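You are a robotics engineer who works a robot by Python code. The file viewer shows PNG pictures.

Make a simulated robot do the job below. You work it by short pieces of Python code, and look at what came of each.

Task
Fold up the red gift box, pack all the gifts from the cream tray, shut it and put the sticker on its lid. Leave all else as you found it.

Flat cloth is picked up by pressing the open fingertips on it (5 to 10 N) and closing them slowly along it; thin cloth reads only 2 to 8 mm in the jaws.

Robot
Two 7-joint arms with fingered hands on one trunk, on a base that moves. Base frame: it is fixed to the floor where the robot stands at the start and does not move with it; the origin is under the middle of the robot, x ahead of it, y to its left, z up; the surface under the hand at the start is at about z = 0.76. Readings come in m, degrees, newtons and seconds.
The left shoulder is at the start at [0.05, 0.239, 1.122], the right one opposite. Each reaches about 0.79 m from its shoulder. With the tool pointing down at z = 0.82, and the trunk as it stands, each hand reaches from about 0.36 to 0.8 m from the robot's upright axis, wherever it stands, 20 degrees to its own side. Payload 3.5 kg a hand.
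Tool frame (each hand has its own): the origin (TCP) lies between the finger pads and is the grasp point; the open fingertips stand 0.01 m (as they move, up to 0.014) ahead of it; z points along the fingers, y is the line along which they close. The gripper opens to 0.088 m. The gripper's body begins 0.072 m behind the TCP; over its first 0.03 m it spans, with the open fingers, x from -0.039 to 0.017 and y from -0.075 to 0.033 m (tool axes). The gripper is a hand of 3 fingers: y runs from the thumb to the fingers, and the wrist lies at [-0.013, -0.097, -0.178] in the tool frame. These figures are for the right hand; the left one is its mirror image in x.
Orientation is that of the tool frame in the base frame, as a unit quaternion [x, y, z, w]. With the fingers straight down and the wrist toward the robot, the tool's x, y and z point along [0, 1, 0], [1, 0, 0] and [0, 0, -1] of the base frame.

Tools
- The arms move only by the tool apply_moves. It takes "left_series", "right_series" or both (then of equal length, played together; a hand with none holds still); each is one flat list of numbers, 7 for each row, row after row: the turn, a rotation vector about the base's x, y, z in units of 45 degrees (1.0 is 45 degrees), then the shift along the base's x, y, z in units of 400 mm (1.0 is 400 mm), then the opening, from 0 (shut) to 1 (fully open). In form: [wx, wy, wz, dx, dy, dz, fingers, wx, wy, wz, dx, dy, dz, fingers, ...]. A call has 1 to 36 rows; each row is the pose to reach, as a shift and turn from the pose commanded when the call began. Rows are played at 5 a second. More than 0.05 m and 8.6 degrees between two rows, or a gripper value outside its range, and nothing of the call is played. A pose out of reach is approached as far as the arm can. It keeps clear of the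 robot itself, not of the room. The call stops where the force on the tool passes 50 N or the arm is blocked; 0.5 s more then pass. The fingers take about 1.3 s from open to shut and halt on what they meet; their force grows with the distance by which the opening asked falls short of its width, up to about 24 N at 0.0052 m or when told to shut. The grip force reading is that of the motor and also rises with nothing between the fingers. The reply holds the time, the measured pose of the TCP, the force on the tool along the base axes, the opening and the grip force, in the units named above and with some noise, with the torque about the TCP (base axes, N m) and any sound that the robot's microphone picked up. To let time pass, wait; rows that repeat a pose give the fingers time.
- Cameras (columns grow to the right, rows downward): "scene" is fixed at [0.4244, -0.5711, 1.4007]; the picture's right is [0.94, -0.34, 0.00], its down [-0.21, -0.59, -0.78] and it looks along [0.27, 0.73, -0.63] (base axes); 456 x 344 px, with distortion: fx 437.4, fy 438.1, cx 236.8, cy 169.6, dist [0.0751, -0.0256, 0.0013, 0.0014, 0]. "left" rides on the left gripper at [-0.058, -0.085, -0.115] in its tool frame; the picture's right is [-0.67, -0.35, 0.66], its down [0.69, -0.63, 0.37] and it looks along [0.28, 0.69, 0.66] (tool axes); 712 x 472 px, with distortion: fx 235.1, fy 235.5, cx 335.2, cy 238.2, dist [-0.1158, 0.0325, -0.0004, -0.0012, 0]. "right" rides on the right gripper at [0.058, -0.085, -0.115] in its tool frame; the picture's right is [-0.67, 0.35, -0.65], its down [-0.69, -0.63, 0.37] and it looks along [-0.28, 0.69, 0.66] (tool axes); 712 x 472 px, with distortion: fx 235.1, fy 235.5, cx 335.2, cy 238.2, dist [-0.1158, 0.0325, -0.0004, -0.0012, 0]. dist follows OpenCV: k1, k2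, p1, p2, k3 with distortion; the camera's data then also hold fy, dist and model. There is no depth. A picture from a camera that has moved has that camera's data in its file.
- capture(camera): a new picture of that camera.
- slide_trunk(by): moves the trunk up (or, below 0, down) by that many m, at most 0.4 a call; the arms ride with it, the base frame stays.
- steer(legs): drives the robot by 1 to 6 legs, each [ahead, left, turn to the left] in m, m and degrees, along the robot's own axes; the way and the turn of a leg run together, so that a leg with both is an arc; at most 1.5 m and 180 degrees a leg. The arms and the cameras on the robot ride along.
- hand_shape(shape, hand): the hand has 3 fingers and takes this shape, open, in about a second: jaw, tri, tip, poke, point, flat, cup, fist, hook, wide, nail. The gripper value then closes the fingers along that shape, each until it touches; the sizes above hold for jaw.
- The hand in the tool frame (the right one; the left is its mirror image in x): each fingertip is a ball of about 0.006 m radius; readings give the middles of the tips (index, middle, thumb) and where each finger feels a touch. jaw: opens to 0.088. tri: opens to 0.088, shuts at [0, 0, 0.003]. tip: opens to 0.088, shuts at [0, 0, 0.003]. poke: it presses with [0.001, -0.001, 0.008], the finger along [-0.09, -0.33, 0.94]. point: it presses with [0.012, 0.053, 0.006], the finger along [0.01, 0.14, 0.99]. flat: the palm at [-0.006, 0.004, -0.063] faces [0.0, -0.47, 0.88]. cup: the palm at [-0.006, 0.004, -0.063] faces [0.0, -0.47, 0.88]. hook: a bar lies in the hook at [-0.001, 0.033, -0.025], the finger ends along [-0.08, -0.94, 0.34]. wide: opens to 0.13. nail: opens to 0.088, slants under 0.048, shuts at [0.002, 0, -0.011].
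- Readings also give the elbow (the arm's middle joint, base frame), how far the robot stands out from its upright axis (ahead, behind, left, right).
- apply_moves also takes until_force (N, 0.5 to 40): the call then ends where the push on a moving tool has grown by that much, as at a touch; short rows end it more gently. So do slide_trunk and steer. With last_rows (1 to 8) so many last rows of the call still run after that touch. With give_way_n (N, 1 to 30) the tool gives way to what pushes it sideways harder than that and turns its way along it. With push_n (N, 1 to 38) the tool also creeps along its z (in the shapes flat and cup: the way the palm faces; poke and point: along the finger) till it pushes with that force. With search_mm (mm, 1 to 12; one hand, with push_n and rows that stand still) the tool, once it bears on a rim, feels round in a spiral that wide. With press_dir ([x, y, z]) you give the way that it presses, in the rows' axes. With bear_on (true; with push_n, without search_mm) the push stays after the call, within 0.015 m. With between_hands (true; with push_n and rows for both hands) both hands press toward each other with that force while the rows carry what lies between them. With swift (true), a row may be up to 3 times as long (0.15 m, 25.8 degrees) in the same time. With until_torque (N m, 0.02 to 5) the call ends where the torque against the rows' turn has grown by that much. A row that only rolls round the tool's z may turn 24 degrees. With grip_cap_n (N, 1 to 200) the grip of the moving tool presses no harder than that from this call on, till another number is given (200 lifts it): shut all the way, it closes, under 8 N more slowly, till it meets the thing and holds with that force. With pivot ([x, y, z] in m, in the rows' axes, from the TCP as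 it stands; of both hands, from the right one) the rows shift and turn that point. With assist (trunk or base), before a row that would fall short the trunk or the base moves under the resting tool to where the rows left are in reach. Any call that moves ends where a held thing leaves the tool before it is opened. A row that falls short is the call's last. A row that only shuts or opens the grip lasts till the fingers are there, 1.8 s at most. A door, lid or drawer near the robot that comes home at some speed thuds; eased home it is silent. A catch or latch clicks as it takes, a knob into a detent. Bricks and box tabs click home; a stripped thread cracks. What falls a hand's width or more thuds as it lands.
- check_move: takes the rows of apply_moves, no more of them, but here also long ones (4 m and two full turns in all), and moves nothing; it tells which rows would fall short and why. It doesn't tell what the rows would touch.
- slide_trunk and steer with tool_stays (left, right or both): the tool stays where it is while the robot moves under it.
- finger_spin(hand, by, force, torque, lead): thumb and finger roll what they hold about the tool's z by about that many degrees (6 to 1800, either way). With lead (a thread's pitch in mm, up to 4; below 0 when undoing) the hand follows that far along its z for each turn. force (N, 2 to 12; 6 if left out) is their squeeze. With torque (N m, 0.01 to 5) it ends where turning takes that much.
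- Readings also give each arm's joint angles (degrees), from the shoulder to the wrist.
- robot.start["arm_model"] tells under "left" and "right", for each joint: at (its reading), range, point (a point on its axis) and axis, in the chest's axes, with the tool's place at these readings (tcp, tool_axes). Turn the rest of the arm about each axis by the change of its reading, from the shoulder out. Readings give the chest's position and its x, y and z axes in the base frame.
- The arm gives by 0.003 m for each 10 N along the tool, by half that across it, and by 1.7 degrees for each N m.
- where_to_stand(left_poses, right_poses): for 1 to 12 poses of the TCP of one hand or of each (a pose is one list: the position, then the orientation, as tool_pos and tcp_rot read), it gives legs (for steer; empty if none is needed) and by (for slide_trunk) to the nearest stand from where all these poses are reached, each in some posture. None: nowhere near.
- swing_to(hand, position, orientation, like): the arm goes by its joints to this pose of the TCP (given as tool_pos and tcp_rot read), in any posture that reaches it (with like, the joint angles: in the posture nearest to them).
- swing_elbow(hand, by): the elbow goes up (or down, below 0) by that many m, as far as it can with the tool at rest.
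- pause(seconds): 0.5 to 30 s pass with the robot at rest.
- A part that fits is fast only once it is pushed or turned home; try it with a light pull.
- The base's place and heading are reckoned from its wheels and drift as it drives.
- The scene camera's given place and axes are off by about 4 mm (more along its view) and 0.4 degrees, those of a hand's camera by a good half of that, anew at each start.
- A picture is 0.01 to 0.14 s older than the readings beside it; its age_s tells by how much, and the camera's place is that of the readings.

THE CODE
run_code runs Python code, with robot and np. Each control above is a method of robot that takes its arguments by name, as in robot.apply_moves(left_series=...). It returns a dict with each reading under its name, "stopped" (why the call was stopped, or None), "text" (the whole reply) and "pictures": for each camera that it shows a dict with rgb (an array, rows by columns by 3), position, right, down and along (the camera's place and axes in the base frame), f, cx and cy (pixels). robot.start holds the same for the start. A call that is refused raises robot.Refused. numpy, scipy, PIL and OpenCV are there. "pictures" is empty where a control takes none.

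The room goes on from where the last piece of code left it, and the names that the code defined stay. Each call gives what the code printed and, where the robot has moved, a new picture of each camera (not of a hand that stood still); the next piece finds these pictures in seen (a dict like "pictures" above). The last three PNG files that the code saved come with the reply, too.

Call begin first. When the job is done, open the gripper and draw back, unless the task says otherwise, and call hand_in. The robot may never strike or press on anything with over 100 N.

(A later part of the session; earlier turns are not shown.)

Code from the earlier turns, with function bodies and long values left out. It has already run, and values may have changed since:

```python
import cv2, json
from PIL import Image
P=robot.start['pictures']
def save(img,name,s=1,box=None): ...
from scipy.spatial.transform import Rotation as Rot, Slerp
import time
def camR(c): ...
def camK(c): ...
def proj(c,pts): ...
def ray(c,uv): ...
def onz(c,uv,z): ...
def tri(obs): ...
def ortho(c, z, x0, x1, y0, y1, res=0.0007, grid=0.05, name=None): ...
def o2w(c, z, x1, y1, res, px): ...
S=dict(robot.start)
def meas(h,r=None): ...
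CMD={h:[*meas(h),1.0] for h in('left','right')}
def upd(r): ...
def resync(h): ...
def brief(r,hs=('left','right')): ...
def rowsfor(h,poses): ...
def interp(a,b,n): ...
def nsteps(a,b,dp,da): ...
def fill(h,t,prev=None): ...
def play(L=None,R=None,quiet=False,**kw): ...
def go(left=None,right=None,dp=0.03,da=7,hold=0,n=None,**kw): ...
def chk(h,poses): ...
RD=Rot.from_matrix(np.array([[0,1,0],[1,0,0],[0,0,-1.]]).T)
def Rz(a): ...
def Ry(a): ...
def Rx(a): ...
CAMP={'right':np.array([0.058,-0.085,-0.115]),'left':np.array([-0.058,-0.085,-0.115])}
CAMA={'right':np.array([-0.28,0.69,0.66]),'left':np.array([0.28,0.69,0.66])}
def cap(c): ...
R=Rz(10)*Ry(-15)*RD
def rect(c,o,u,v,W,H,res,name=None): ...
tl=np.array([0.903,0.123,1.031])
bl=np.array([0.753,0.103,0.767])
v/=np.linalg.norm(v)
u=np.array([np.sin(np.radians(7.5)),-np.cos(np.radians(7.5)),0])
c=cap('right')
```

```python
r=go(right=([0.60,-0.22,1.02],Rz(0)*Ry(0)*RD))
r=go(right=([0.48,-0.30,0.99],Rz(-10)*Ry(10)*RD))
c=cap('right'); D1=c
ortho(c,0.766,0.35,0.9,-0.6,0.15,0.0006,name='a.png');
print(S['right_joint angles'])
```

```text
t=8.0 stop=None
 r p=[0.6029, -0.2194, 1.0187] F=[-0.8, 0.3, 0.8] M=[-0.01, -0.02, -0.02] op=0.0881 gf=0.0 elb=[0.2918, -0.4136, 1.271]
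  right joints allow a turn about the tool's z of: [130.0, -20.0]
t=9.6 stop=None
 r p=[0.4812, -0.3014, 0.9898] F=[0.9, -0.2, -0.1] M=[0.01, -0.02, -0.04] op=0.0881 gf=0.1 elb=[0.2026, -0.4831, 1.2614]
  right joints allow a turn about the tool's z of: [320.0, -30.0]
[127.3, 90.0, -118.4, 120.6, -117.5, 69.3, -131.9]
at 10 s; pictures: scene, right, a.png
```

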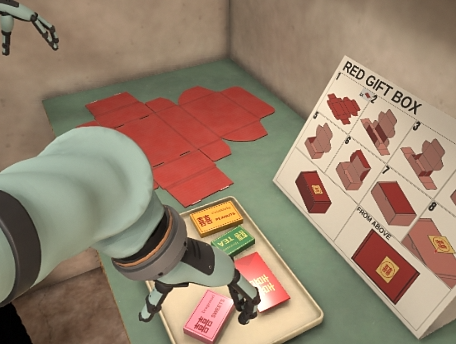

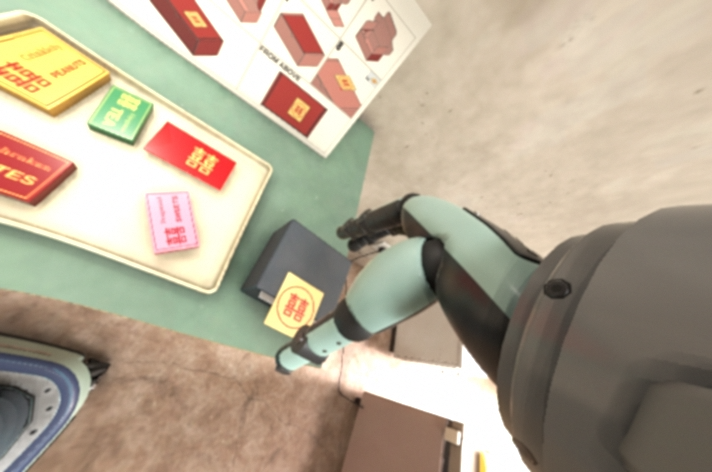

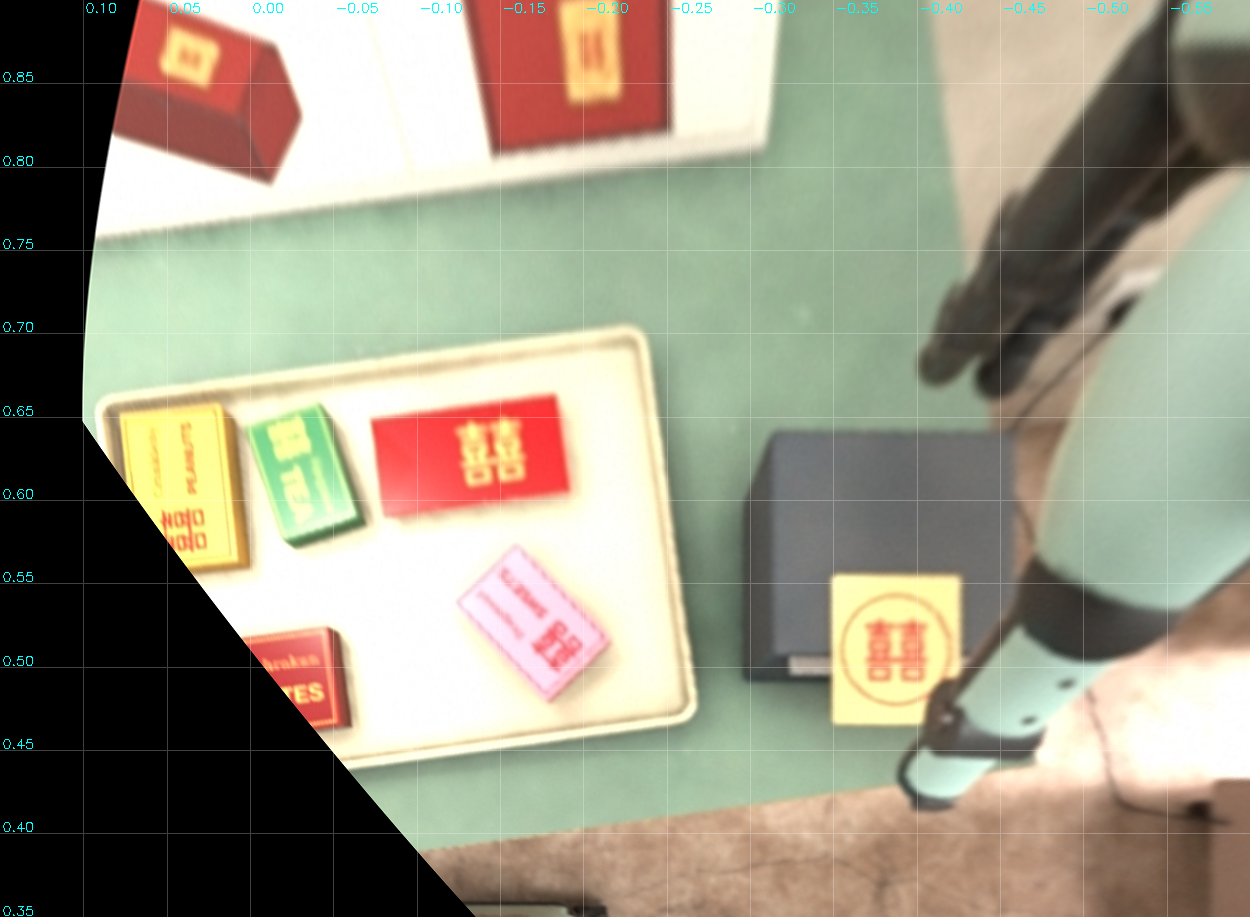

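```python
r=go(right=([0.45,-0.05,0.99],RD))
r=go(right=([0.52,0.14,0.93],Rz(30)*Ry(10)*RD))
c=cap('right'); B1=c
ortho(c,0.767,0.3,0.95,0.05,0.7,0.0005,name='a.png');
print(S['right_joint angles'])
```

```text
t=12.0 stop=None
 r p=[0.4497, -0.0505, 0.99] F=[-0.4, -0.8, 0.9] M=[0.02, 0.0, -0.02] op=0.0881 gf=0.1 elb=[0.3213, -0.3146, 1.303]
  right joints allow a turn about the tool's z of: [290.0, -60.0]
t=14.1 stop=None
 r p=[0.5209, 0.1394, 0.933] F=[0.1, 0.5, -0.8] M=[0.02, 0.02, 0.03] op=0.0881 gf=0.0 elb=[0.3717, -0.1613, 1.2084]
  right joints allow a turn about the tool's z of: [30.0, -20.0]
[117.3, 16.7, -98.2, 73.6, -106.3, 62.3, -141.2]
at 14 s; pictures: scene, right, a.png
```

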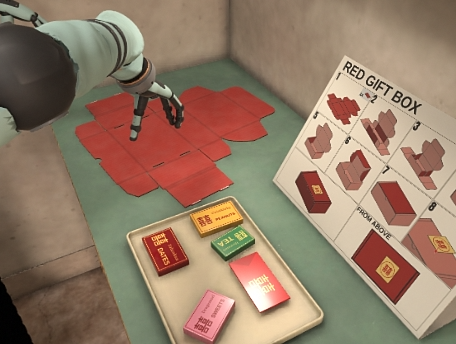

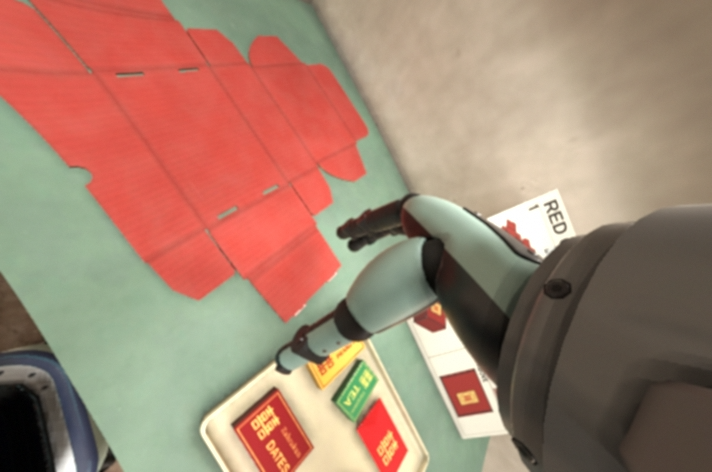

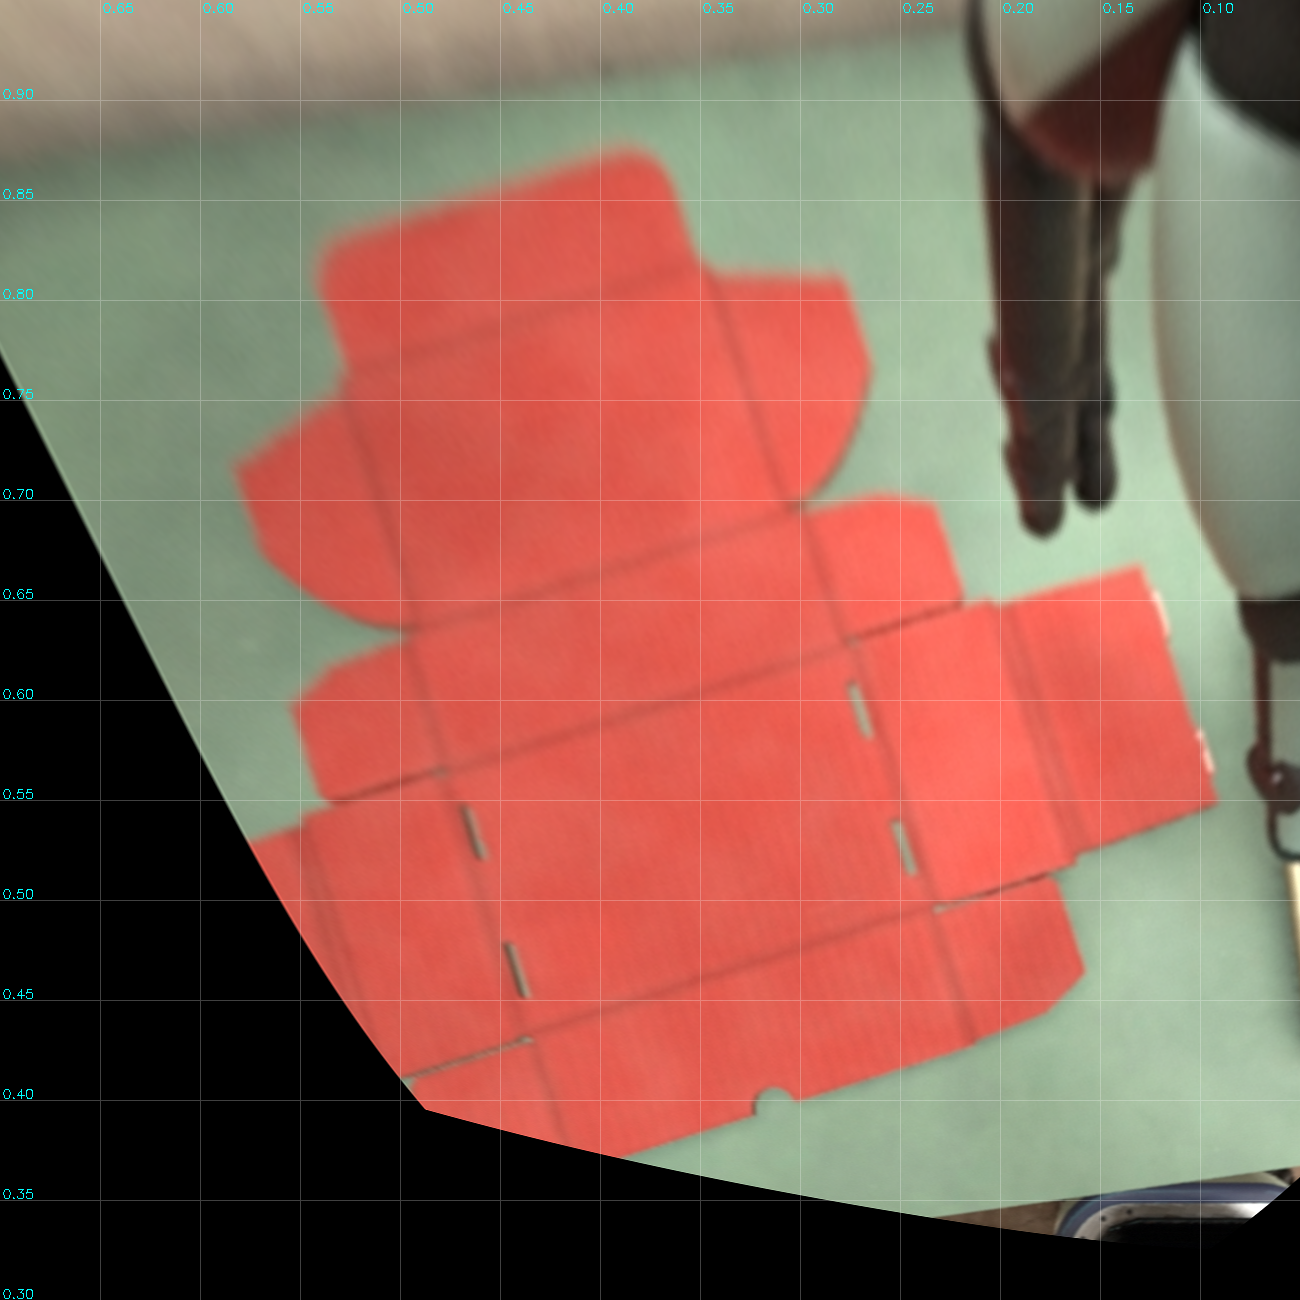

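```python
from scipy.optimize import least_squares
AM=robot.start['arm_model']
def rod(a,t):
    K=np.array([[0,-a[2],a[1]],[a[2],0,-a[0]],[-a[1],a[0],0]]); return np.eye(3)+np.sin(t)*K+(1-np.cos(t))*K@K
_M={h:dict(at=np.array(m['at']),rg=np.array(m['range']),pt=np.array(m['point']),ax=np.array(m['axis'])/np.linalg.norm(m['axis'],axis=1,keepdims=True),tcp=np.array(m['tcp']),R=Rot.from_matrix(np.array(m['tool_axes']).T).as_matrix()) for h,m in AM.items()}
def chest(): return np.array(S['chest position']),Rot.from_matrix(np.array(S['chest axes']).T).as_matrix()
def fk(h,q,ch=None,full=False):
    m=_M[h]; t,R=ch or chest(); t=np.array(t,float); pts=[];axs=[]
    for i in range(7):
        pts.append(R@m['pt'][i]+t); axs.append(R@m['ax'][i])
        Q=rod(m['ax'][i],np.radians(q[i]-m['at'][i]))
        t=t+R@(m['pt'][i]-Q@m['pt'][i]); R=R@Q
    p=R@m['tcp']+t; RR=R@m['R']
    return (p,RR,np.array(pts),np.array(axs)) if full else (p,RR)
def ik(h,p,R,q0,ch=None,it=60,marg=3):
    m=_M[h]; q=np.array(q0,float); Rm=R.as_matrix(); lo=m['rg'][:,0]+marg; hi=m['rg'][:,1]-marg; ch=ch or chest()
    for k in range(it):
        pp,RR,pts,axs=fk(h,q,ch,True)
        e=np.r_[p-pp,0.25*cv2.Rodrigues(Rm@RR.T)[0].ravel()]
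        if np.linalg.norm(e)<3e-4: return q,pts
        J=np.r_[np.cross(axs,pp-pts).T,0.25*axs.T]
        for _ in range(2):
            dq=np.degrees(J.T@np.linalg.solve(J@J.T+1e-4*np.eye(6),e))
            bl=((q<=lo+1e-6)&(dq<0))|((q>=hi-1e-6)&(dq>0))
            if not bl.any(): break
            J=J*(~bl)
        s=np.abs(dq).max(); 
        if s>25: dq*=25/s
        q=np.clip(q+dq,lo,hi)
    return None,None
rng=np.random.default_rng(0)
def iks(h,p,R,ch=None,n=40):
    m=_M[h]; out=[]
    for i in range(n):
        q,pts=ik(h,np.array(p,float),R,rng.uniform(m['rg'][:,0],m['rg'][:,1]),ch)
        if q is not None: out.append((min((q-m['rg'][:,0]).min(),(m['rg'][:,1]-q).min()),q,pts))
    out.sort(key=lambda x:-x[0]); return out
for h in('left','right'):
    p,RR,pts,_=fk(h,S[h+'_joint angles'],full=True); print(h,p,S[h+'_tool_pos'],pts.round(3))
t0=time.time()
for m_,q,pts in iks('right',[0.52,0.14,0.93],Rz(30)*Ry(10)*RD)[:25]: print(round(m_),q.round(),pts[3].round(2))
print(time.time()-t0)
c=cap('left'); BL1=c
ortho(c,0.767,0.3,0.95,0.05,0.7,0.0005,name='a.png');
```

```text
left [0.3174466  0.46668852 0.98808992] [0.3206, 0.4689, 0.9854] [[ 0.062  0.174  1.115]
 [ 0.051  0.24   1.121]
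 [ 0.013  0.321  1.106]
 [-0.051  0.522  1.08 ]
 [ 0.041  0.527  1.108]
 [ 0.22   0.479  1.166]
 [ 0.253  0.479  1.122]]
right [0.5184944  0.13874548 0.93505348] [0.5209, 0.1394, 0.933] [[ 0.062 -0.172  1.115]
 [ 0.084 -0.231  1.139]
 [ 0.17  -0.218  1.164]
 [ 0.37  -0.162  1.209]
 [ 0.42  -0.082  1.19 ]
 [ 0.469  0.095  1.127]
 [ 0.491  0.108  1.078]]
34 [ 91.  11. -60.  72.  85. -97.  76.] [ 0.38 -0.17  1.08]
32 [  88.    9.  -55.   72.   83. -101.   75.] [ 0.37 -0.17  1.07]
27 [ 131.   11. -120.   72.  -76.   43. -141.] [ 0.34 -0.12  1.26]
26 [ 108.   16.  -86.   73. -122.   74. -146.] [ 0.38 -0.17  1.17]
24 [ 106.   16.  -83.   73. -125.   76. -148.] [ 0.38 -0.17  1.16]
23 [ 105.   16.  -80.   73. -128.   79. -149.] [ 0.38 -0.18  1.15]
18 [  76.   -5.  -31.   72.   65. -119.   68.] [ 0.34 -0.13  1.  ]
11 [  72.  -12.  -22.   71.   56. -123.   63.] [ 0.32 -0.1   0.98]
6 [  70.  -17.  -15.   71.   48. -124.   58.] [ 0.3  -0.08  0.98]
3 [ 70. -20. -11.  71. 137. 124. 149.] [ 0.29 -0.08  0.98]
3 [  70.  -20.  -11.   71.   43. -124.   55.] [ 0.29 -0.07  0.98]
1.1611018180847168
at 14 s; pictures: a.png
```

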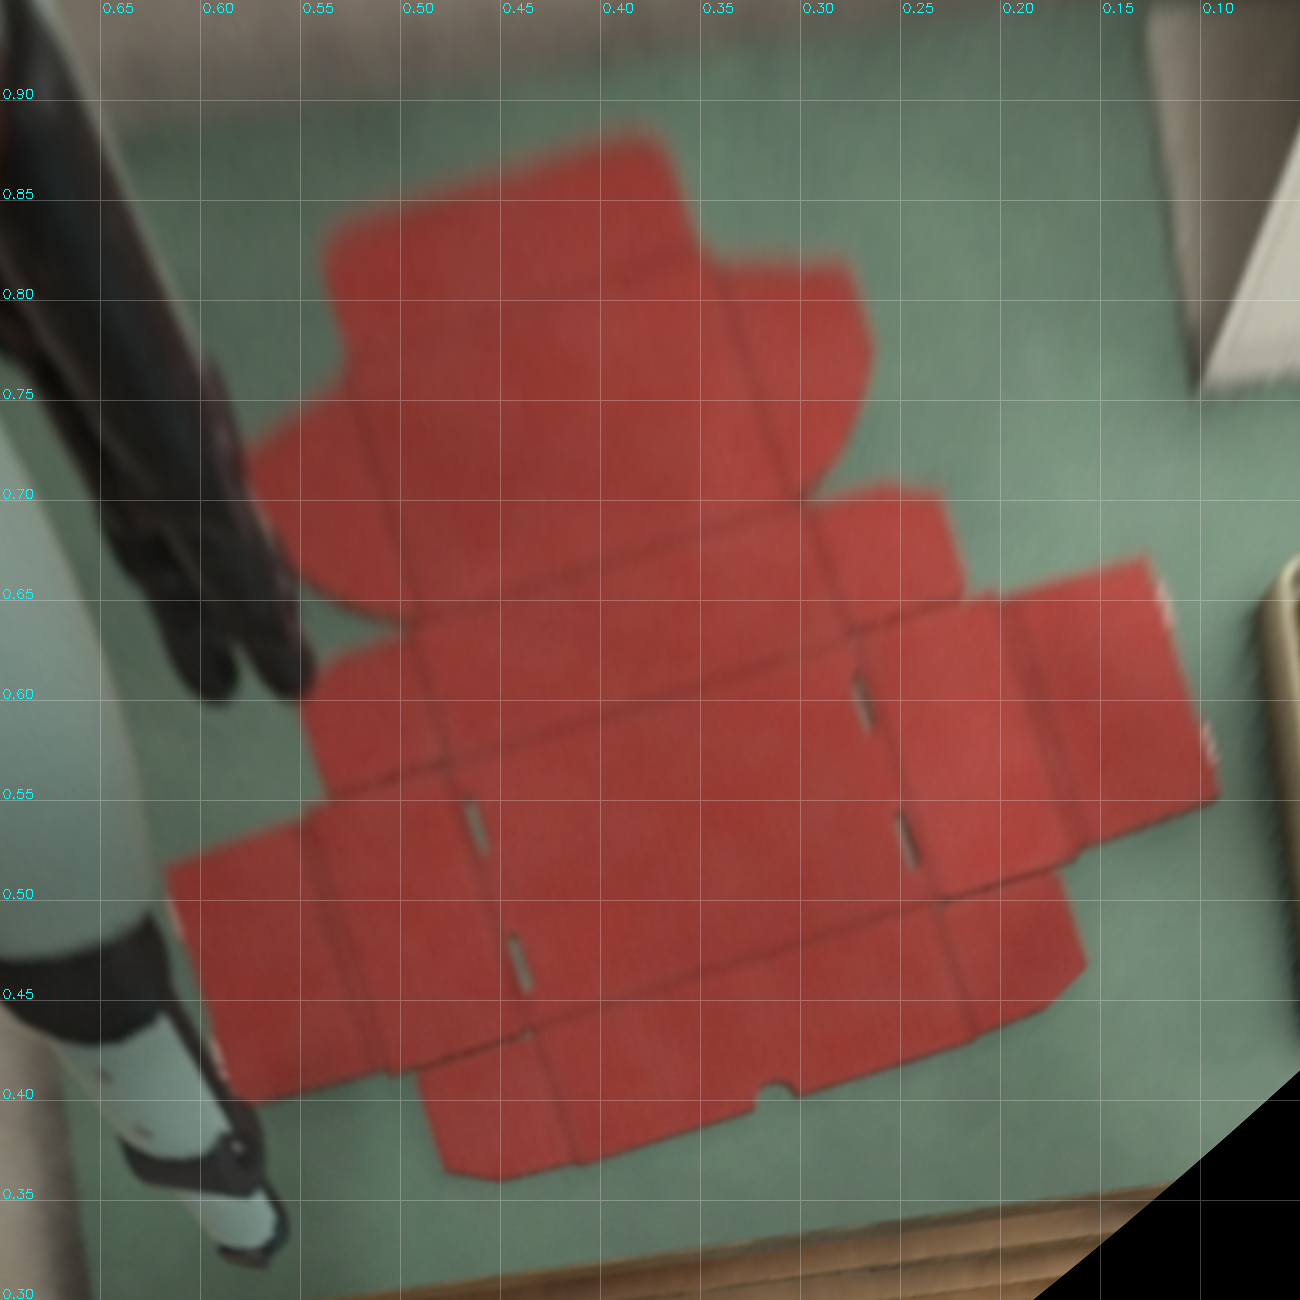

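```python
print(onz(P['scene'],np.array([[45,905],[300,800]])/3,0.0))
print(onz(P['scene'],np.array([[10,833],[285,737]])/3,0.08))
save(BL1['rgb'],'a.png',2)
ortho(BL1,0.0,-0.3,0.6,-0.2,1.0,0.001,0.1,name='b.png');
ortho(D1,0.15,-0.3,0.6,-0.7,0.5,0.001,0.1,name='c.png');
```

```text
[[-0.00709013  0.62007505  0.        ]
 [ 0.29803993  0.67378753  0.        ]]
[[-0.02470824  0.67524288  0.08      ]
 [ 0.2981567   0.7147726   0.08      ]]
at 14 s; pictures: a.png, b.png, c.png
```

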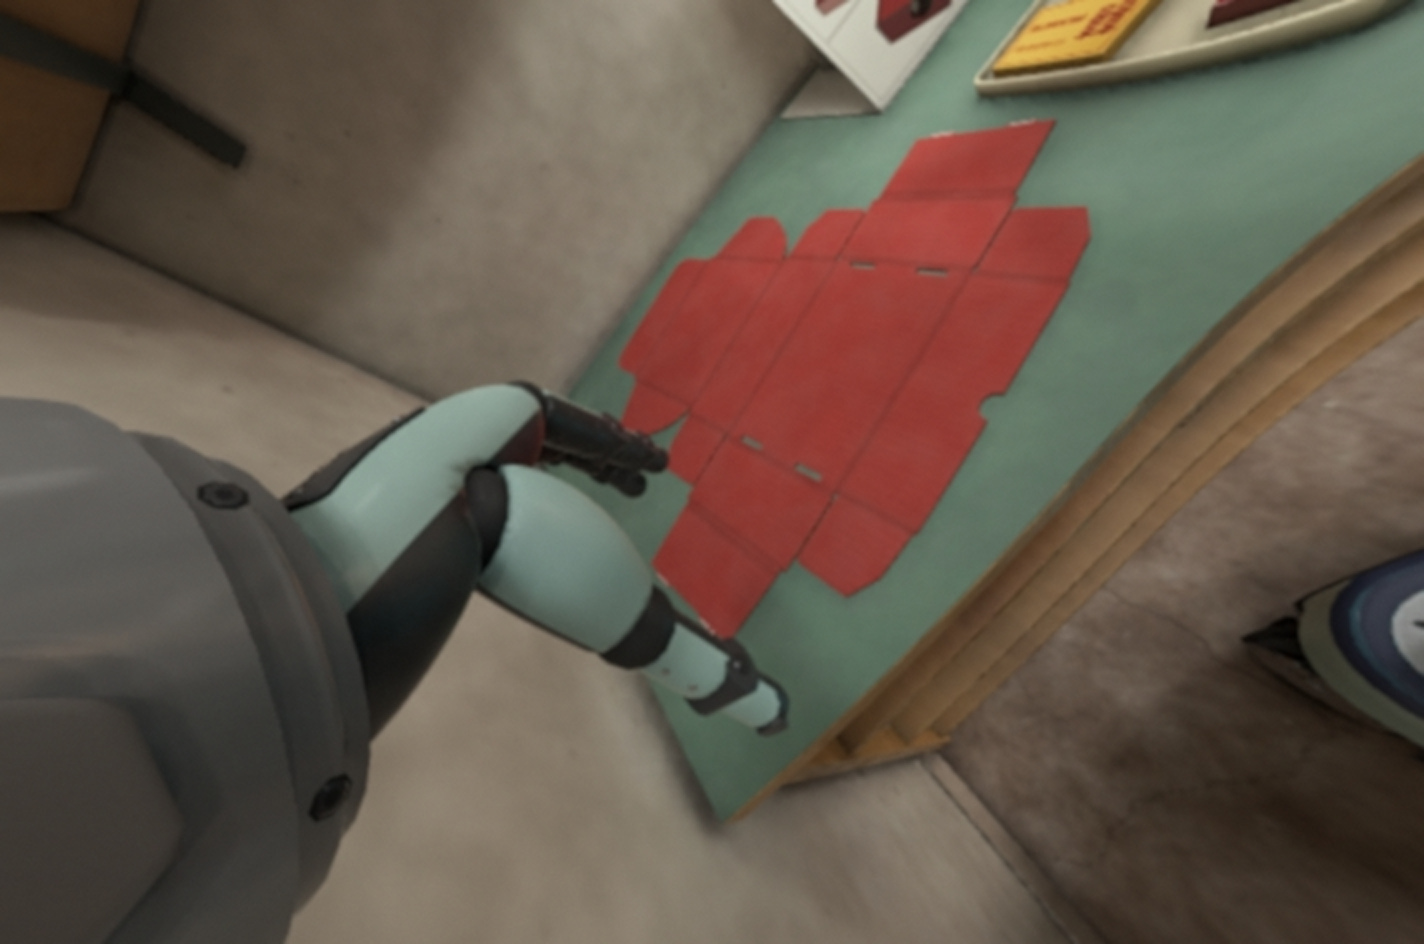

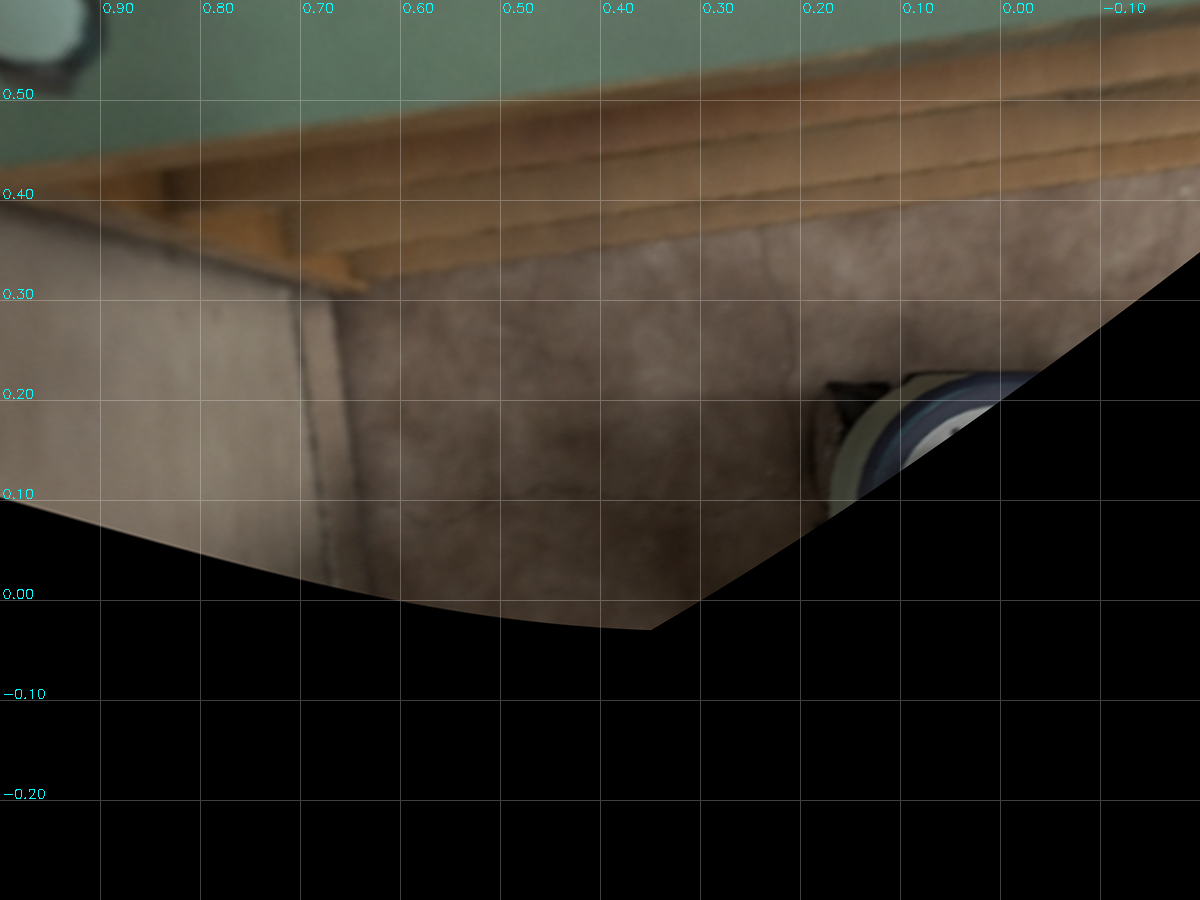

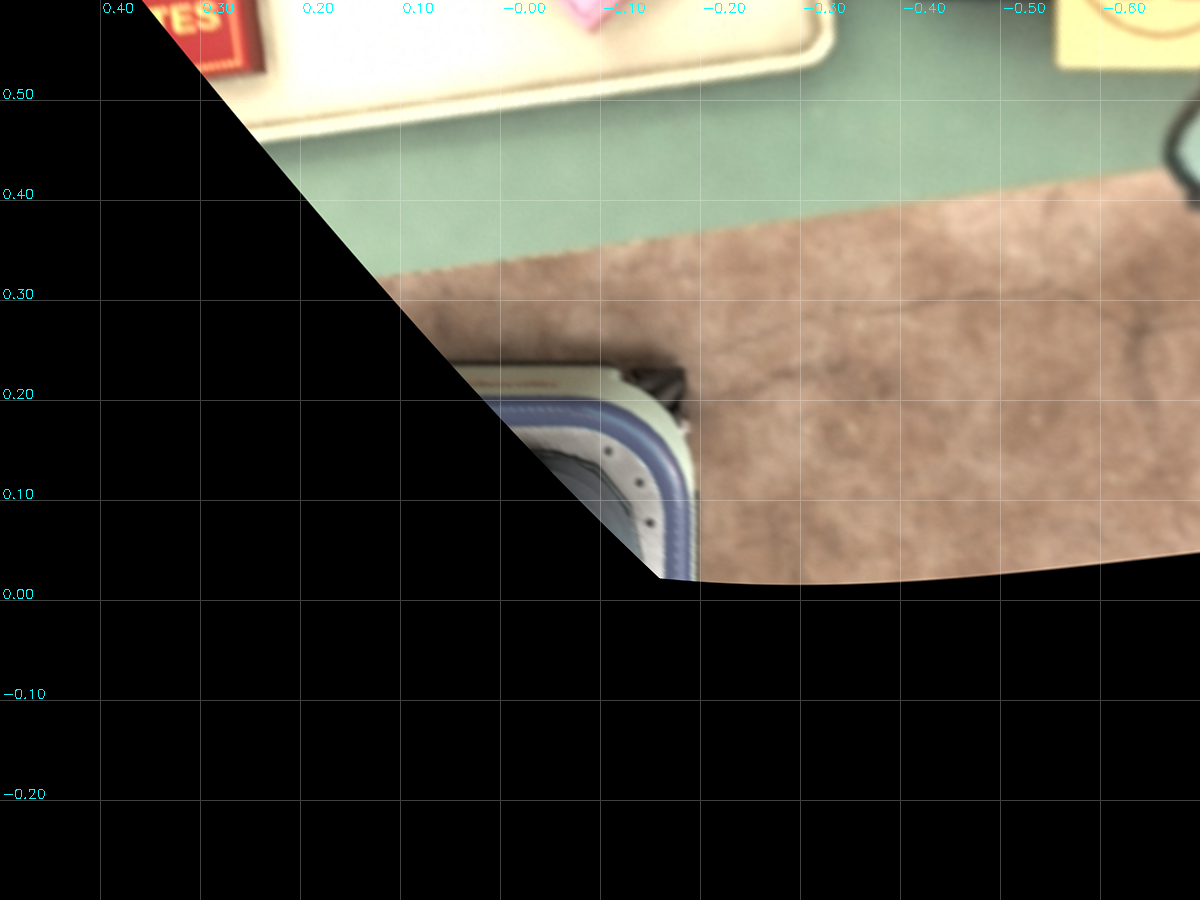

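```python
r=go(right=([0.45,-0.05,1.0],RD))
r=go(right=([0.56,-0.27,1.08],Rz(-10)*RD))
ims=[]
def crop_at(c,p,w=110,s=3):
    u,v=proj(c,p).round().astype(int); im=cv2.copyMakeBorder(np.ascontiguousarray(c['rgb']),300,300,300,300,cv2.BORDER_CONSTANT)
    return cv2.resize(im[v+300-w:v+300+w,u+300-w:u+300+w],None,fx=s,fy=s,interpolation=cv2.INTER_CUBIC)
def shape(h,s):
    r=robot.hand_shape(shape=s,hand=h); upd(r); CMD[h][2]=1.0; return r
for sh,o in[('jaw',0.3),('jaw',0),('nail',0.5),('nail',0.2),('nail',0),('poke',None),('point',None),('hook',None)]:
    if S['right_shape']!=sh: shape('right',sh)
    if o is not None: go(right=(None,None,o),hold=3,quiet=True)
    print(sh,o,S['right_opening'],S['right_fingertips'])
    c=cap('scene'); im=crop_at(c,meas('right')[0]+[0,0,0.04],90,2.5); cv2.putText(im,'%s %s'%(sh,o),(5,20),0,0.7,(255,255,0),2); ims.append(im)
Image.fromarray(np.vstack([np.hstack(ims[:4]),np.hstack(ims[4:])])).save('a.png')
```

```text
t=16.1 stop=None
 r p=[0.4513, -0.0506, 0.9976] F=[0.3, 0.3, 0.7] M=[-0.01, -0.03, 0.02] op=0.0881 gf=0.0 elb=[0.3188, -0.316, 1.3129]
  right joints allow a turn about the tool's z of: [290.0, -60.0]
t=18.4 stop=None
 r p=[0.5612, -0.2694, 1.0802] F=[0.3, 0.5, 0.2] M=[0.01, -0.01, -0.01] op=0.0881 gf=0.1 elb=[0.2347, -0.4429, 1.2982]
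  right joints allow a turn about the tool's z of: [140.0, -20.0]
jaw 0.3 0.0252 [[0.0046, 0.0187, 0.0042], [-0.0086, 0.0187, 0.0035], [-0.0005, -0.0195, 0.0018]]
jaw 0 0.0 [[0.0048, -0.0024, 0.0019], [-0.01, 0.0006, 0.0021], [-0.0023, -0.0001, 0.0006]]
nail 0.5 0.0442 [[0.0001, 0.0276, -0.0108], [-0.0067, -0.0026, -0.0394], [0.0007, -0.029, -0.0114]]
nail 0.2 0.0174 [[0.0014, 0.0158, -0.0098], [-0.0069, -0.003, -0.0391], [0.0007, -0.015, -0.0113]]
nail 0 0.0 [[0.0036, 0.0021, -0.0107], [-0.0072, -0.0022, -0.0435], [0.002, -0.0043, -0.0119]]
poke None 0.0 [[0.0008, 0.0033, 0.0024], [-0.0071, -0.0032, -0.0368], [0.0091, 0.0011, -0.0315]]
point None 0.0 [[0.0112, 0.051, 0.0022], [-0.0083, -0.0067, -0.0461], [0.015, 0.0281, -0.0218]]
hook None 0.04 [[0.0074, 0.0309, -0.0123], [-0.0088, 0.0332, -0.0066], [0.0399, 0.0424, -0.0357]]
at 35 s; pictures: scene, right, a.png
```

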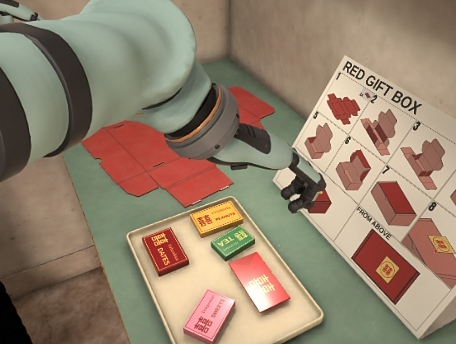

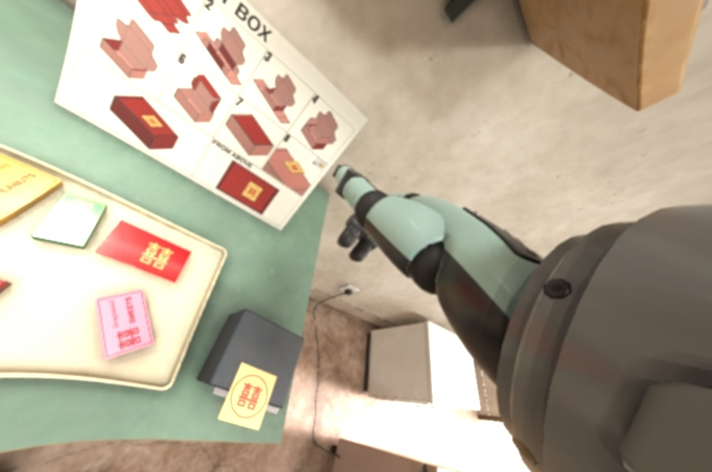

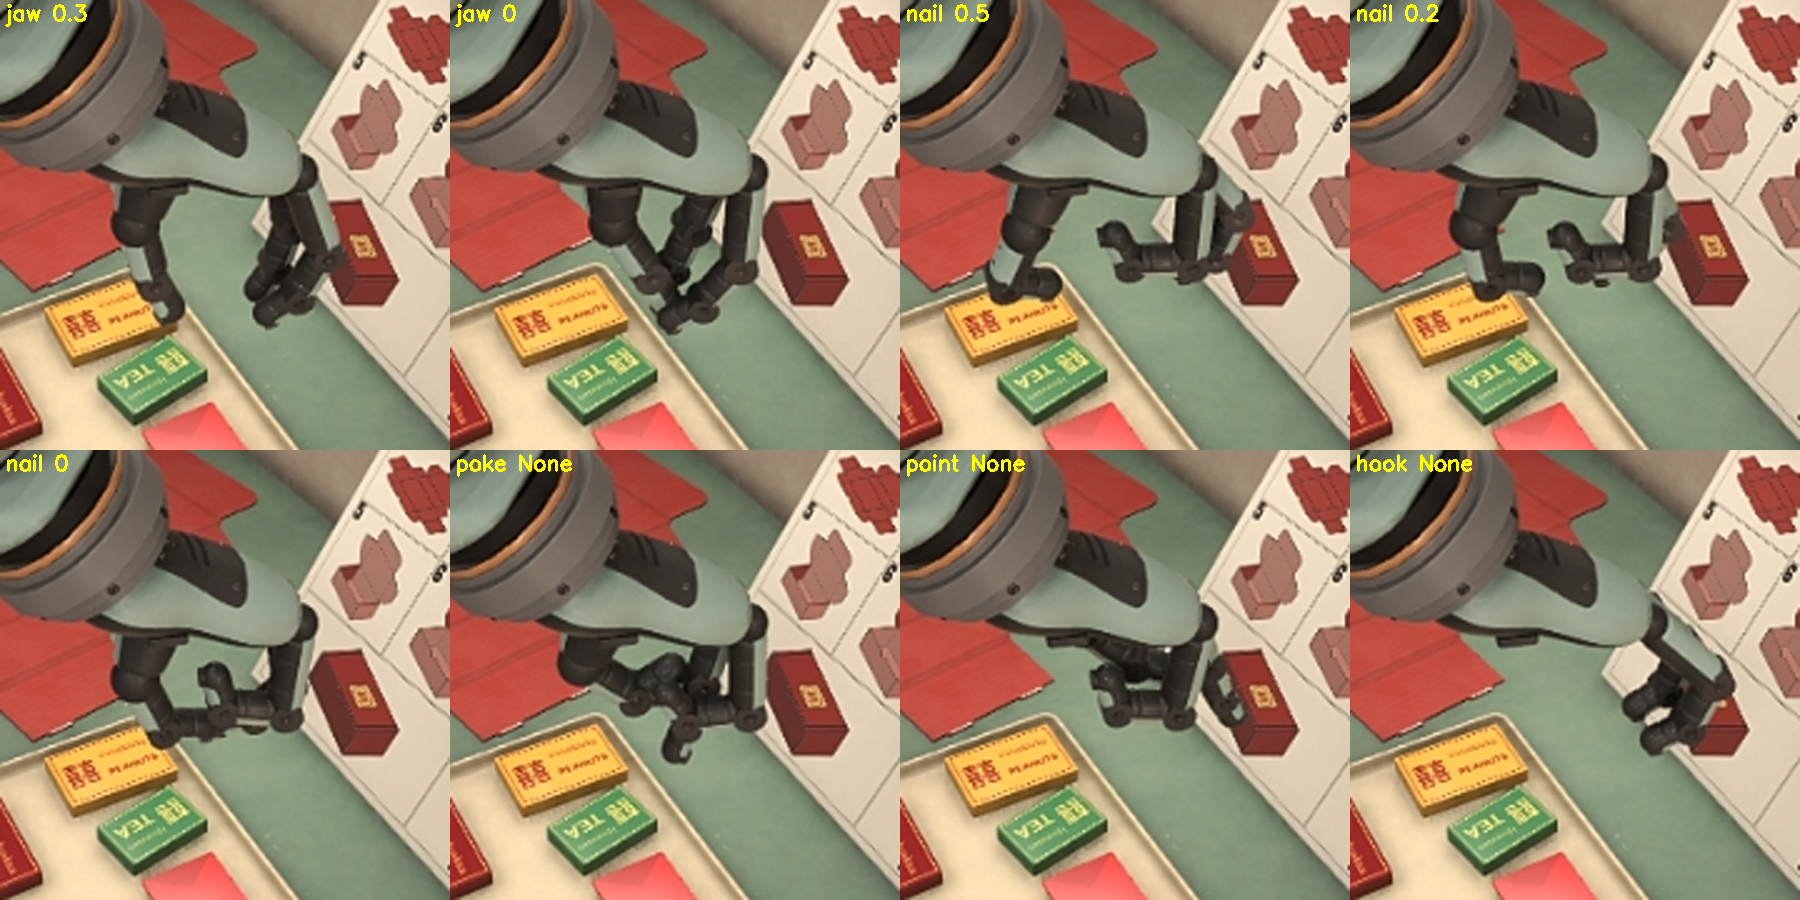

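```python
shape('right','jaw')
Rp=Rz(-24)*Rx(-40)*RD
chk('right',[([0.56,-0.27,1.08],Rp)])
for m_,q,pts in iks('right',[0.56,-0.27,1.08],Rp)[:25]: print(round(m_),q.round(),pts[3].round(2))
```

```text
every row is in reach
right fingertips at the last pose, as now bent (base frame): [[0.605, -0.287, 1.074], [0.602, -0.298, 1.082], [0.518, -0.246, 1.074]]
35 [ 128.   53. -112.   92.  119. -121.  107.] [ 0.32 -0.34  1.3 ]
30 [ 132.   52. -117.   92.  119. -116.  105.] [ 0.32 -0.33  1.31]
26 [ 134.   51. -121.   92.  120. -112.  103.] [ 0.31 -0.32  1.32]
24 [ 136.   50. -123.   92.  120. -110.  102.] [ 0.31 -0.31  1.32]
18 [  73.   -5.   15.   90.   -6. -146.   36.] [ 0.34 -0.15  1.  ]
13 [ 75. -10.  21.  91.  58. 135. 104.] [ 0.33 -0.13  1.  ]
13 [  75.  -10.   22.   91.  -22. -134.   25.] [ 0.33 -0.13  1.  ]
11 [  76.  -12.   24.   91.  -26. -131.   22.] [ 0.33 -0.12  1.  ]
9 [  77.  -14.   27.   91.  -31. -127.   19.] [ 0.33 -0.11  1.01]
8 [  77.  -15.   28.   91.  -32. -126.   18.] [ 0.33 -0.11  1.01]
8 [  72.   -0.   10.   90.    7. -156.   47.] [ 0.35 -0.17  0.99]
7 [  72.    0.    9.   90.    9. -157.   48.] [ 0.35 -0.18  0.99]
6 [  79.  -17.   32.   91.  -38. -122.   14.] [ 0.32 -0.09  1.01]
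4 [ 146.   40. -143.   91. -109.   90. -140.] [ 0.29 -0.26  1.36]
3 [ 147.  -20.  144.   91. -141.  -49.   14.] [ 0.26 -0.01  1.26]
3 [ 72.   1.   8.  90.  51. 161.  89.] [ 0.35 -0.18  0.99]
3 [ 147.   40. -144.   91. -108.   89. -140.] [ 0.29 -0.26  1.36]
3 [ 72.   1.   8.  90.  51. 161.  89.] [ 0.35 -0.18  0.99]
3 [ 81. -20.  36.  91.  58. 116. 113.] [ 0.32 -0.08  1.02]
3 [ 72.   1.   8.  90.  51. 161.  89.] [ 0.35 -0.18  0.99]
3 [ 105.   55.  -77.   92.  128. -161.  129.] [ 0.35 -0.37  1.21]
3 [ 147.  -20.  144.   91. -141.  -49.   14.] [ 0.26 -0.01  1.26]
3 [147. -20. 144.  91.  14.  49. 168.] [ 0.26 -0.01  1.26]
3 [ 72.   1.   8.  90.  51. 161.  89.] [ 0.35 -0.18  0.99]
3 [ 147.   40. -144.   91. -108.   89. -140.] [ 0.29 -0.26  1.36]
at 36 s; pictures: scene, right
```

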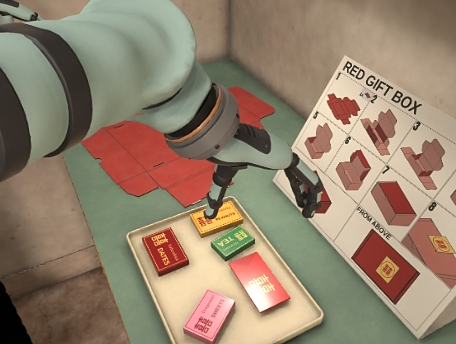

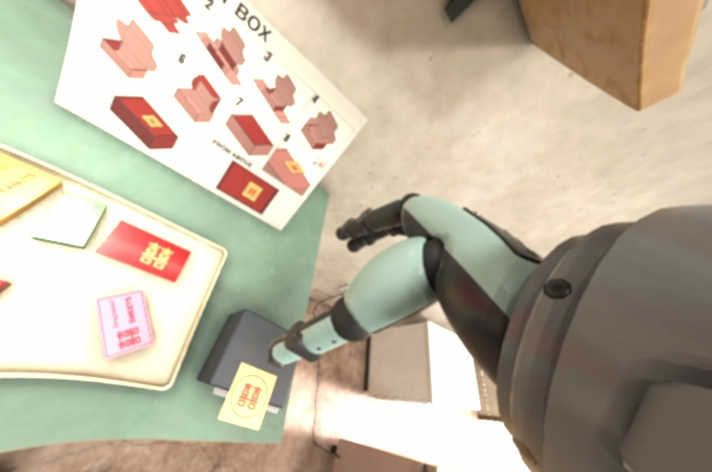

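```python
go(right=([0.57,-0.29,1.09],Rp))
def prof(c,h,lab):
    p,Q=meas(h); M=Q.as_matrix(); res=0.0005
    im=rect(c,p-0.13*M[:,1]-0.18*M[:,2],M[:,1],M[:,2],0.24,0.21,res); o=im.copy()
    for k in range(0,24): cv2.line(o,(k*20,0),(k*20,1000),(255,255,0) if k==13 else (255,255,255),1)
    for k in range(0,21): cv2.line(o,(0,k*20),(1000,k*20),(255,255,0) if k==18 else (255,255,255),1)
    im=cv2.addWeighted(im,0.8,o,0.2,0); cv2.putText(im,lab,(5,410),0,0.7,(255,255,0),2)
    for t in S[h+'_fingertips']: cv2.circle(im,(int((t[1]+0.13)/res),int((t[2]+0.18)/res)),2,(0,255,255),-1)
    return im
ims=[]
for sh,o in[('jaw',1),('jaw',0.4),('jaw',0.05),('tip',0.05),('nail',0.5),('nail',0.1),('poke',None),('point',None),('wide',1),('flat',None),('cup',None),('hook',1)]:
    if S['right_shape']!=sh: shape('right',sh)
    if o is not None: go(right=(None,None,o),hold=3,quiet=True)
    print(sh,o,S['right_opening'],S['right_fingertips'])
    ims.append(prof(cap('scene'),'right','%s %s'%(sh,o)))
Image.fromarray(np.vstack([np.hstack(ims[:3]),np.hstack(ims[3:6])])).save('a.png')
Image.fromarray(np.vstack([np.hstack(ims[6:9]),np.hstack(ims[9:])])).save('b.png')
shape('right','jaw');
```

```text
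t=37.7 stop=None
 r p=[0.5707, -0.2878, 1.0897] F=[0.6, -0.6, 0.0] M=[-0.02, -0.02, 0.01] op=0.0871 gf=0.0 elb=[0.2974, -0.3059, 1.3404]
  right joints allow a turn about the tool's z of: [80.0, -20.0]
jaw 1 0.0871 [[0.0055, 0.0487, 0.0025], [-0.0081, 0.0495, 0.0039], [0.0002, -0.0505, 0.001]]
jaw 0.4 0.0356 [[0.0055, 0.0237, 0.0034], [-0.0091, 0.0233, 0.0036], [-0.0002, -0.0242, 0.0024]]
jaw 0.05 0.0046 [[0.0049, 0.0085, 0.0029], [-0.0099, 0.008, 0.0033], [0.0, -0.0086, 0.0018]]
tip 0.05 0.0033 [[0.0018, 0.0085, 0.0027], [-0.0073, -0.0026, -0.0388], [-0.0002, -0.0088, 0.0035]]
nail 0.5 0.0433 [[0.0012, 0.028, -0.0111], [-0.0084, -0.0035, -0.04], [0.0013, -0.0291, -0.0106]]
nail 0.1 0.0087 [[0.0015, 0.0102, -0.0108], [-0.0072, -0.0032, -0.039], [0.002, -0.0112, -0.0116]]
poke None 0.0003 [[0.0011, 0.0021, 0.0031], [-0.0067, -0.0027, -0.0367], [0.0093, 0.0006, -0.0315]]
point None 0.081 [[0.0107, 0.0528, -0.0011], [-0.008, -0.0058, -0.0431], [0.0162, 0.0285, -0.0234]]
wide 1 0.1298 [[0.0045, 0.0701, -0.0119], [-0.0092, 0.0707, -0.0111], [0.0, -0.0697, -0.0131]]
flat None 0.0 [[0.0089, 0.0802, -0.0198], [-0.009, 0.0881, -0.015], [0.0456, 0.0428, -0.0391]]
cup None 0.0601 [[0.0157, 0.083, -0.0241], [-0.0078, 0.0924, -0.0201], [0.0439, 0.0352, -0.0299]]
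hook 1 0.0399 [[0.0066, 0.0281, -0.0145], [-0.0086, 0.0307, -0.0088], [0.0414, 0.0413, -0.0355]]
at 61 s; pictures: scene, right, a.png, b.png
```

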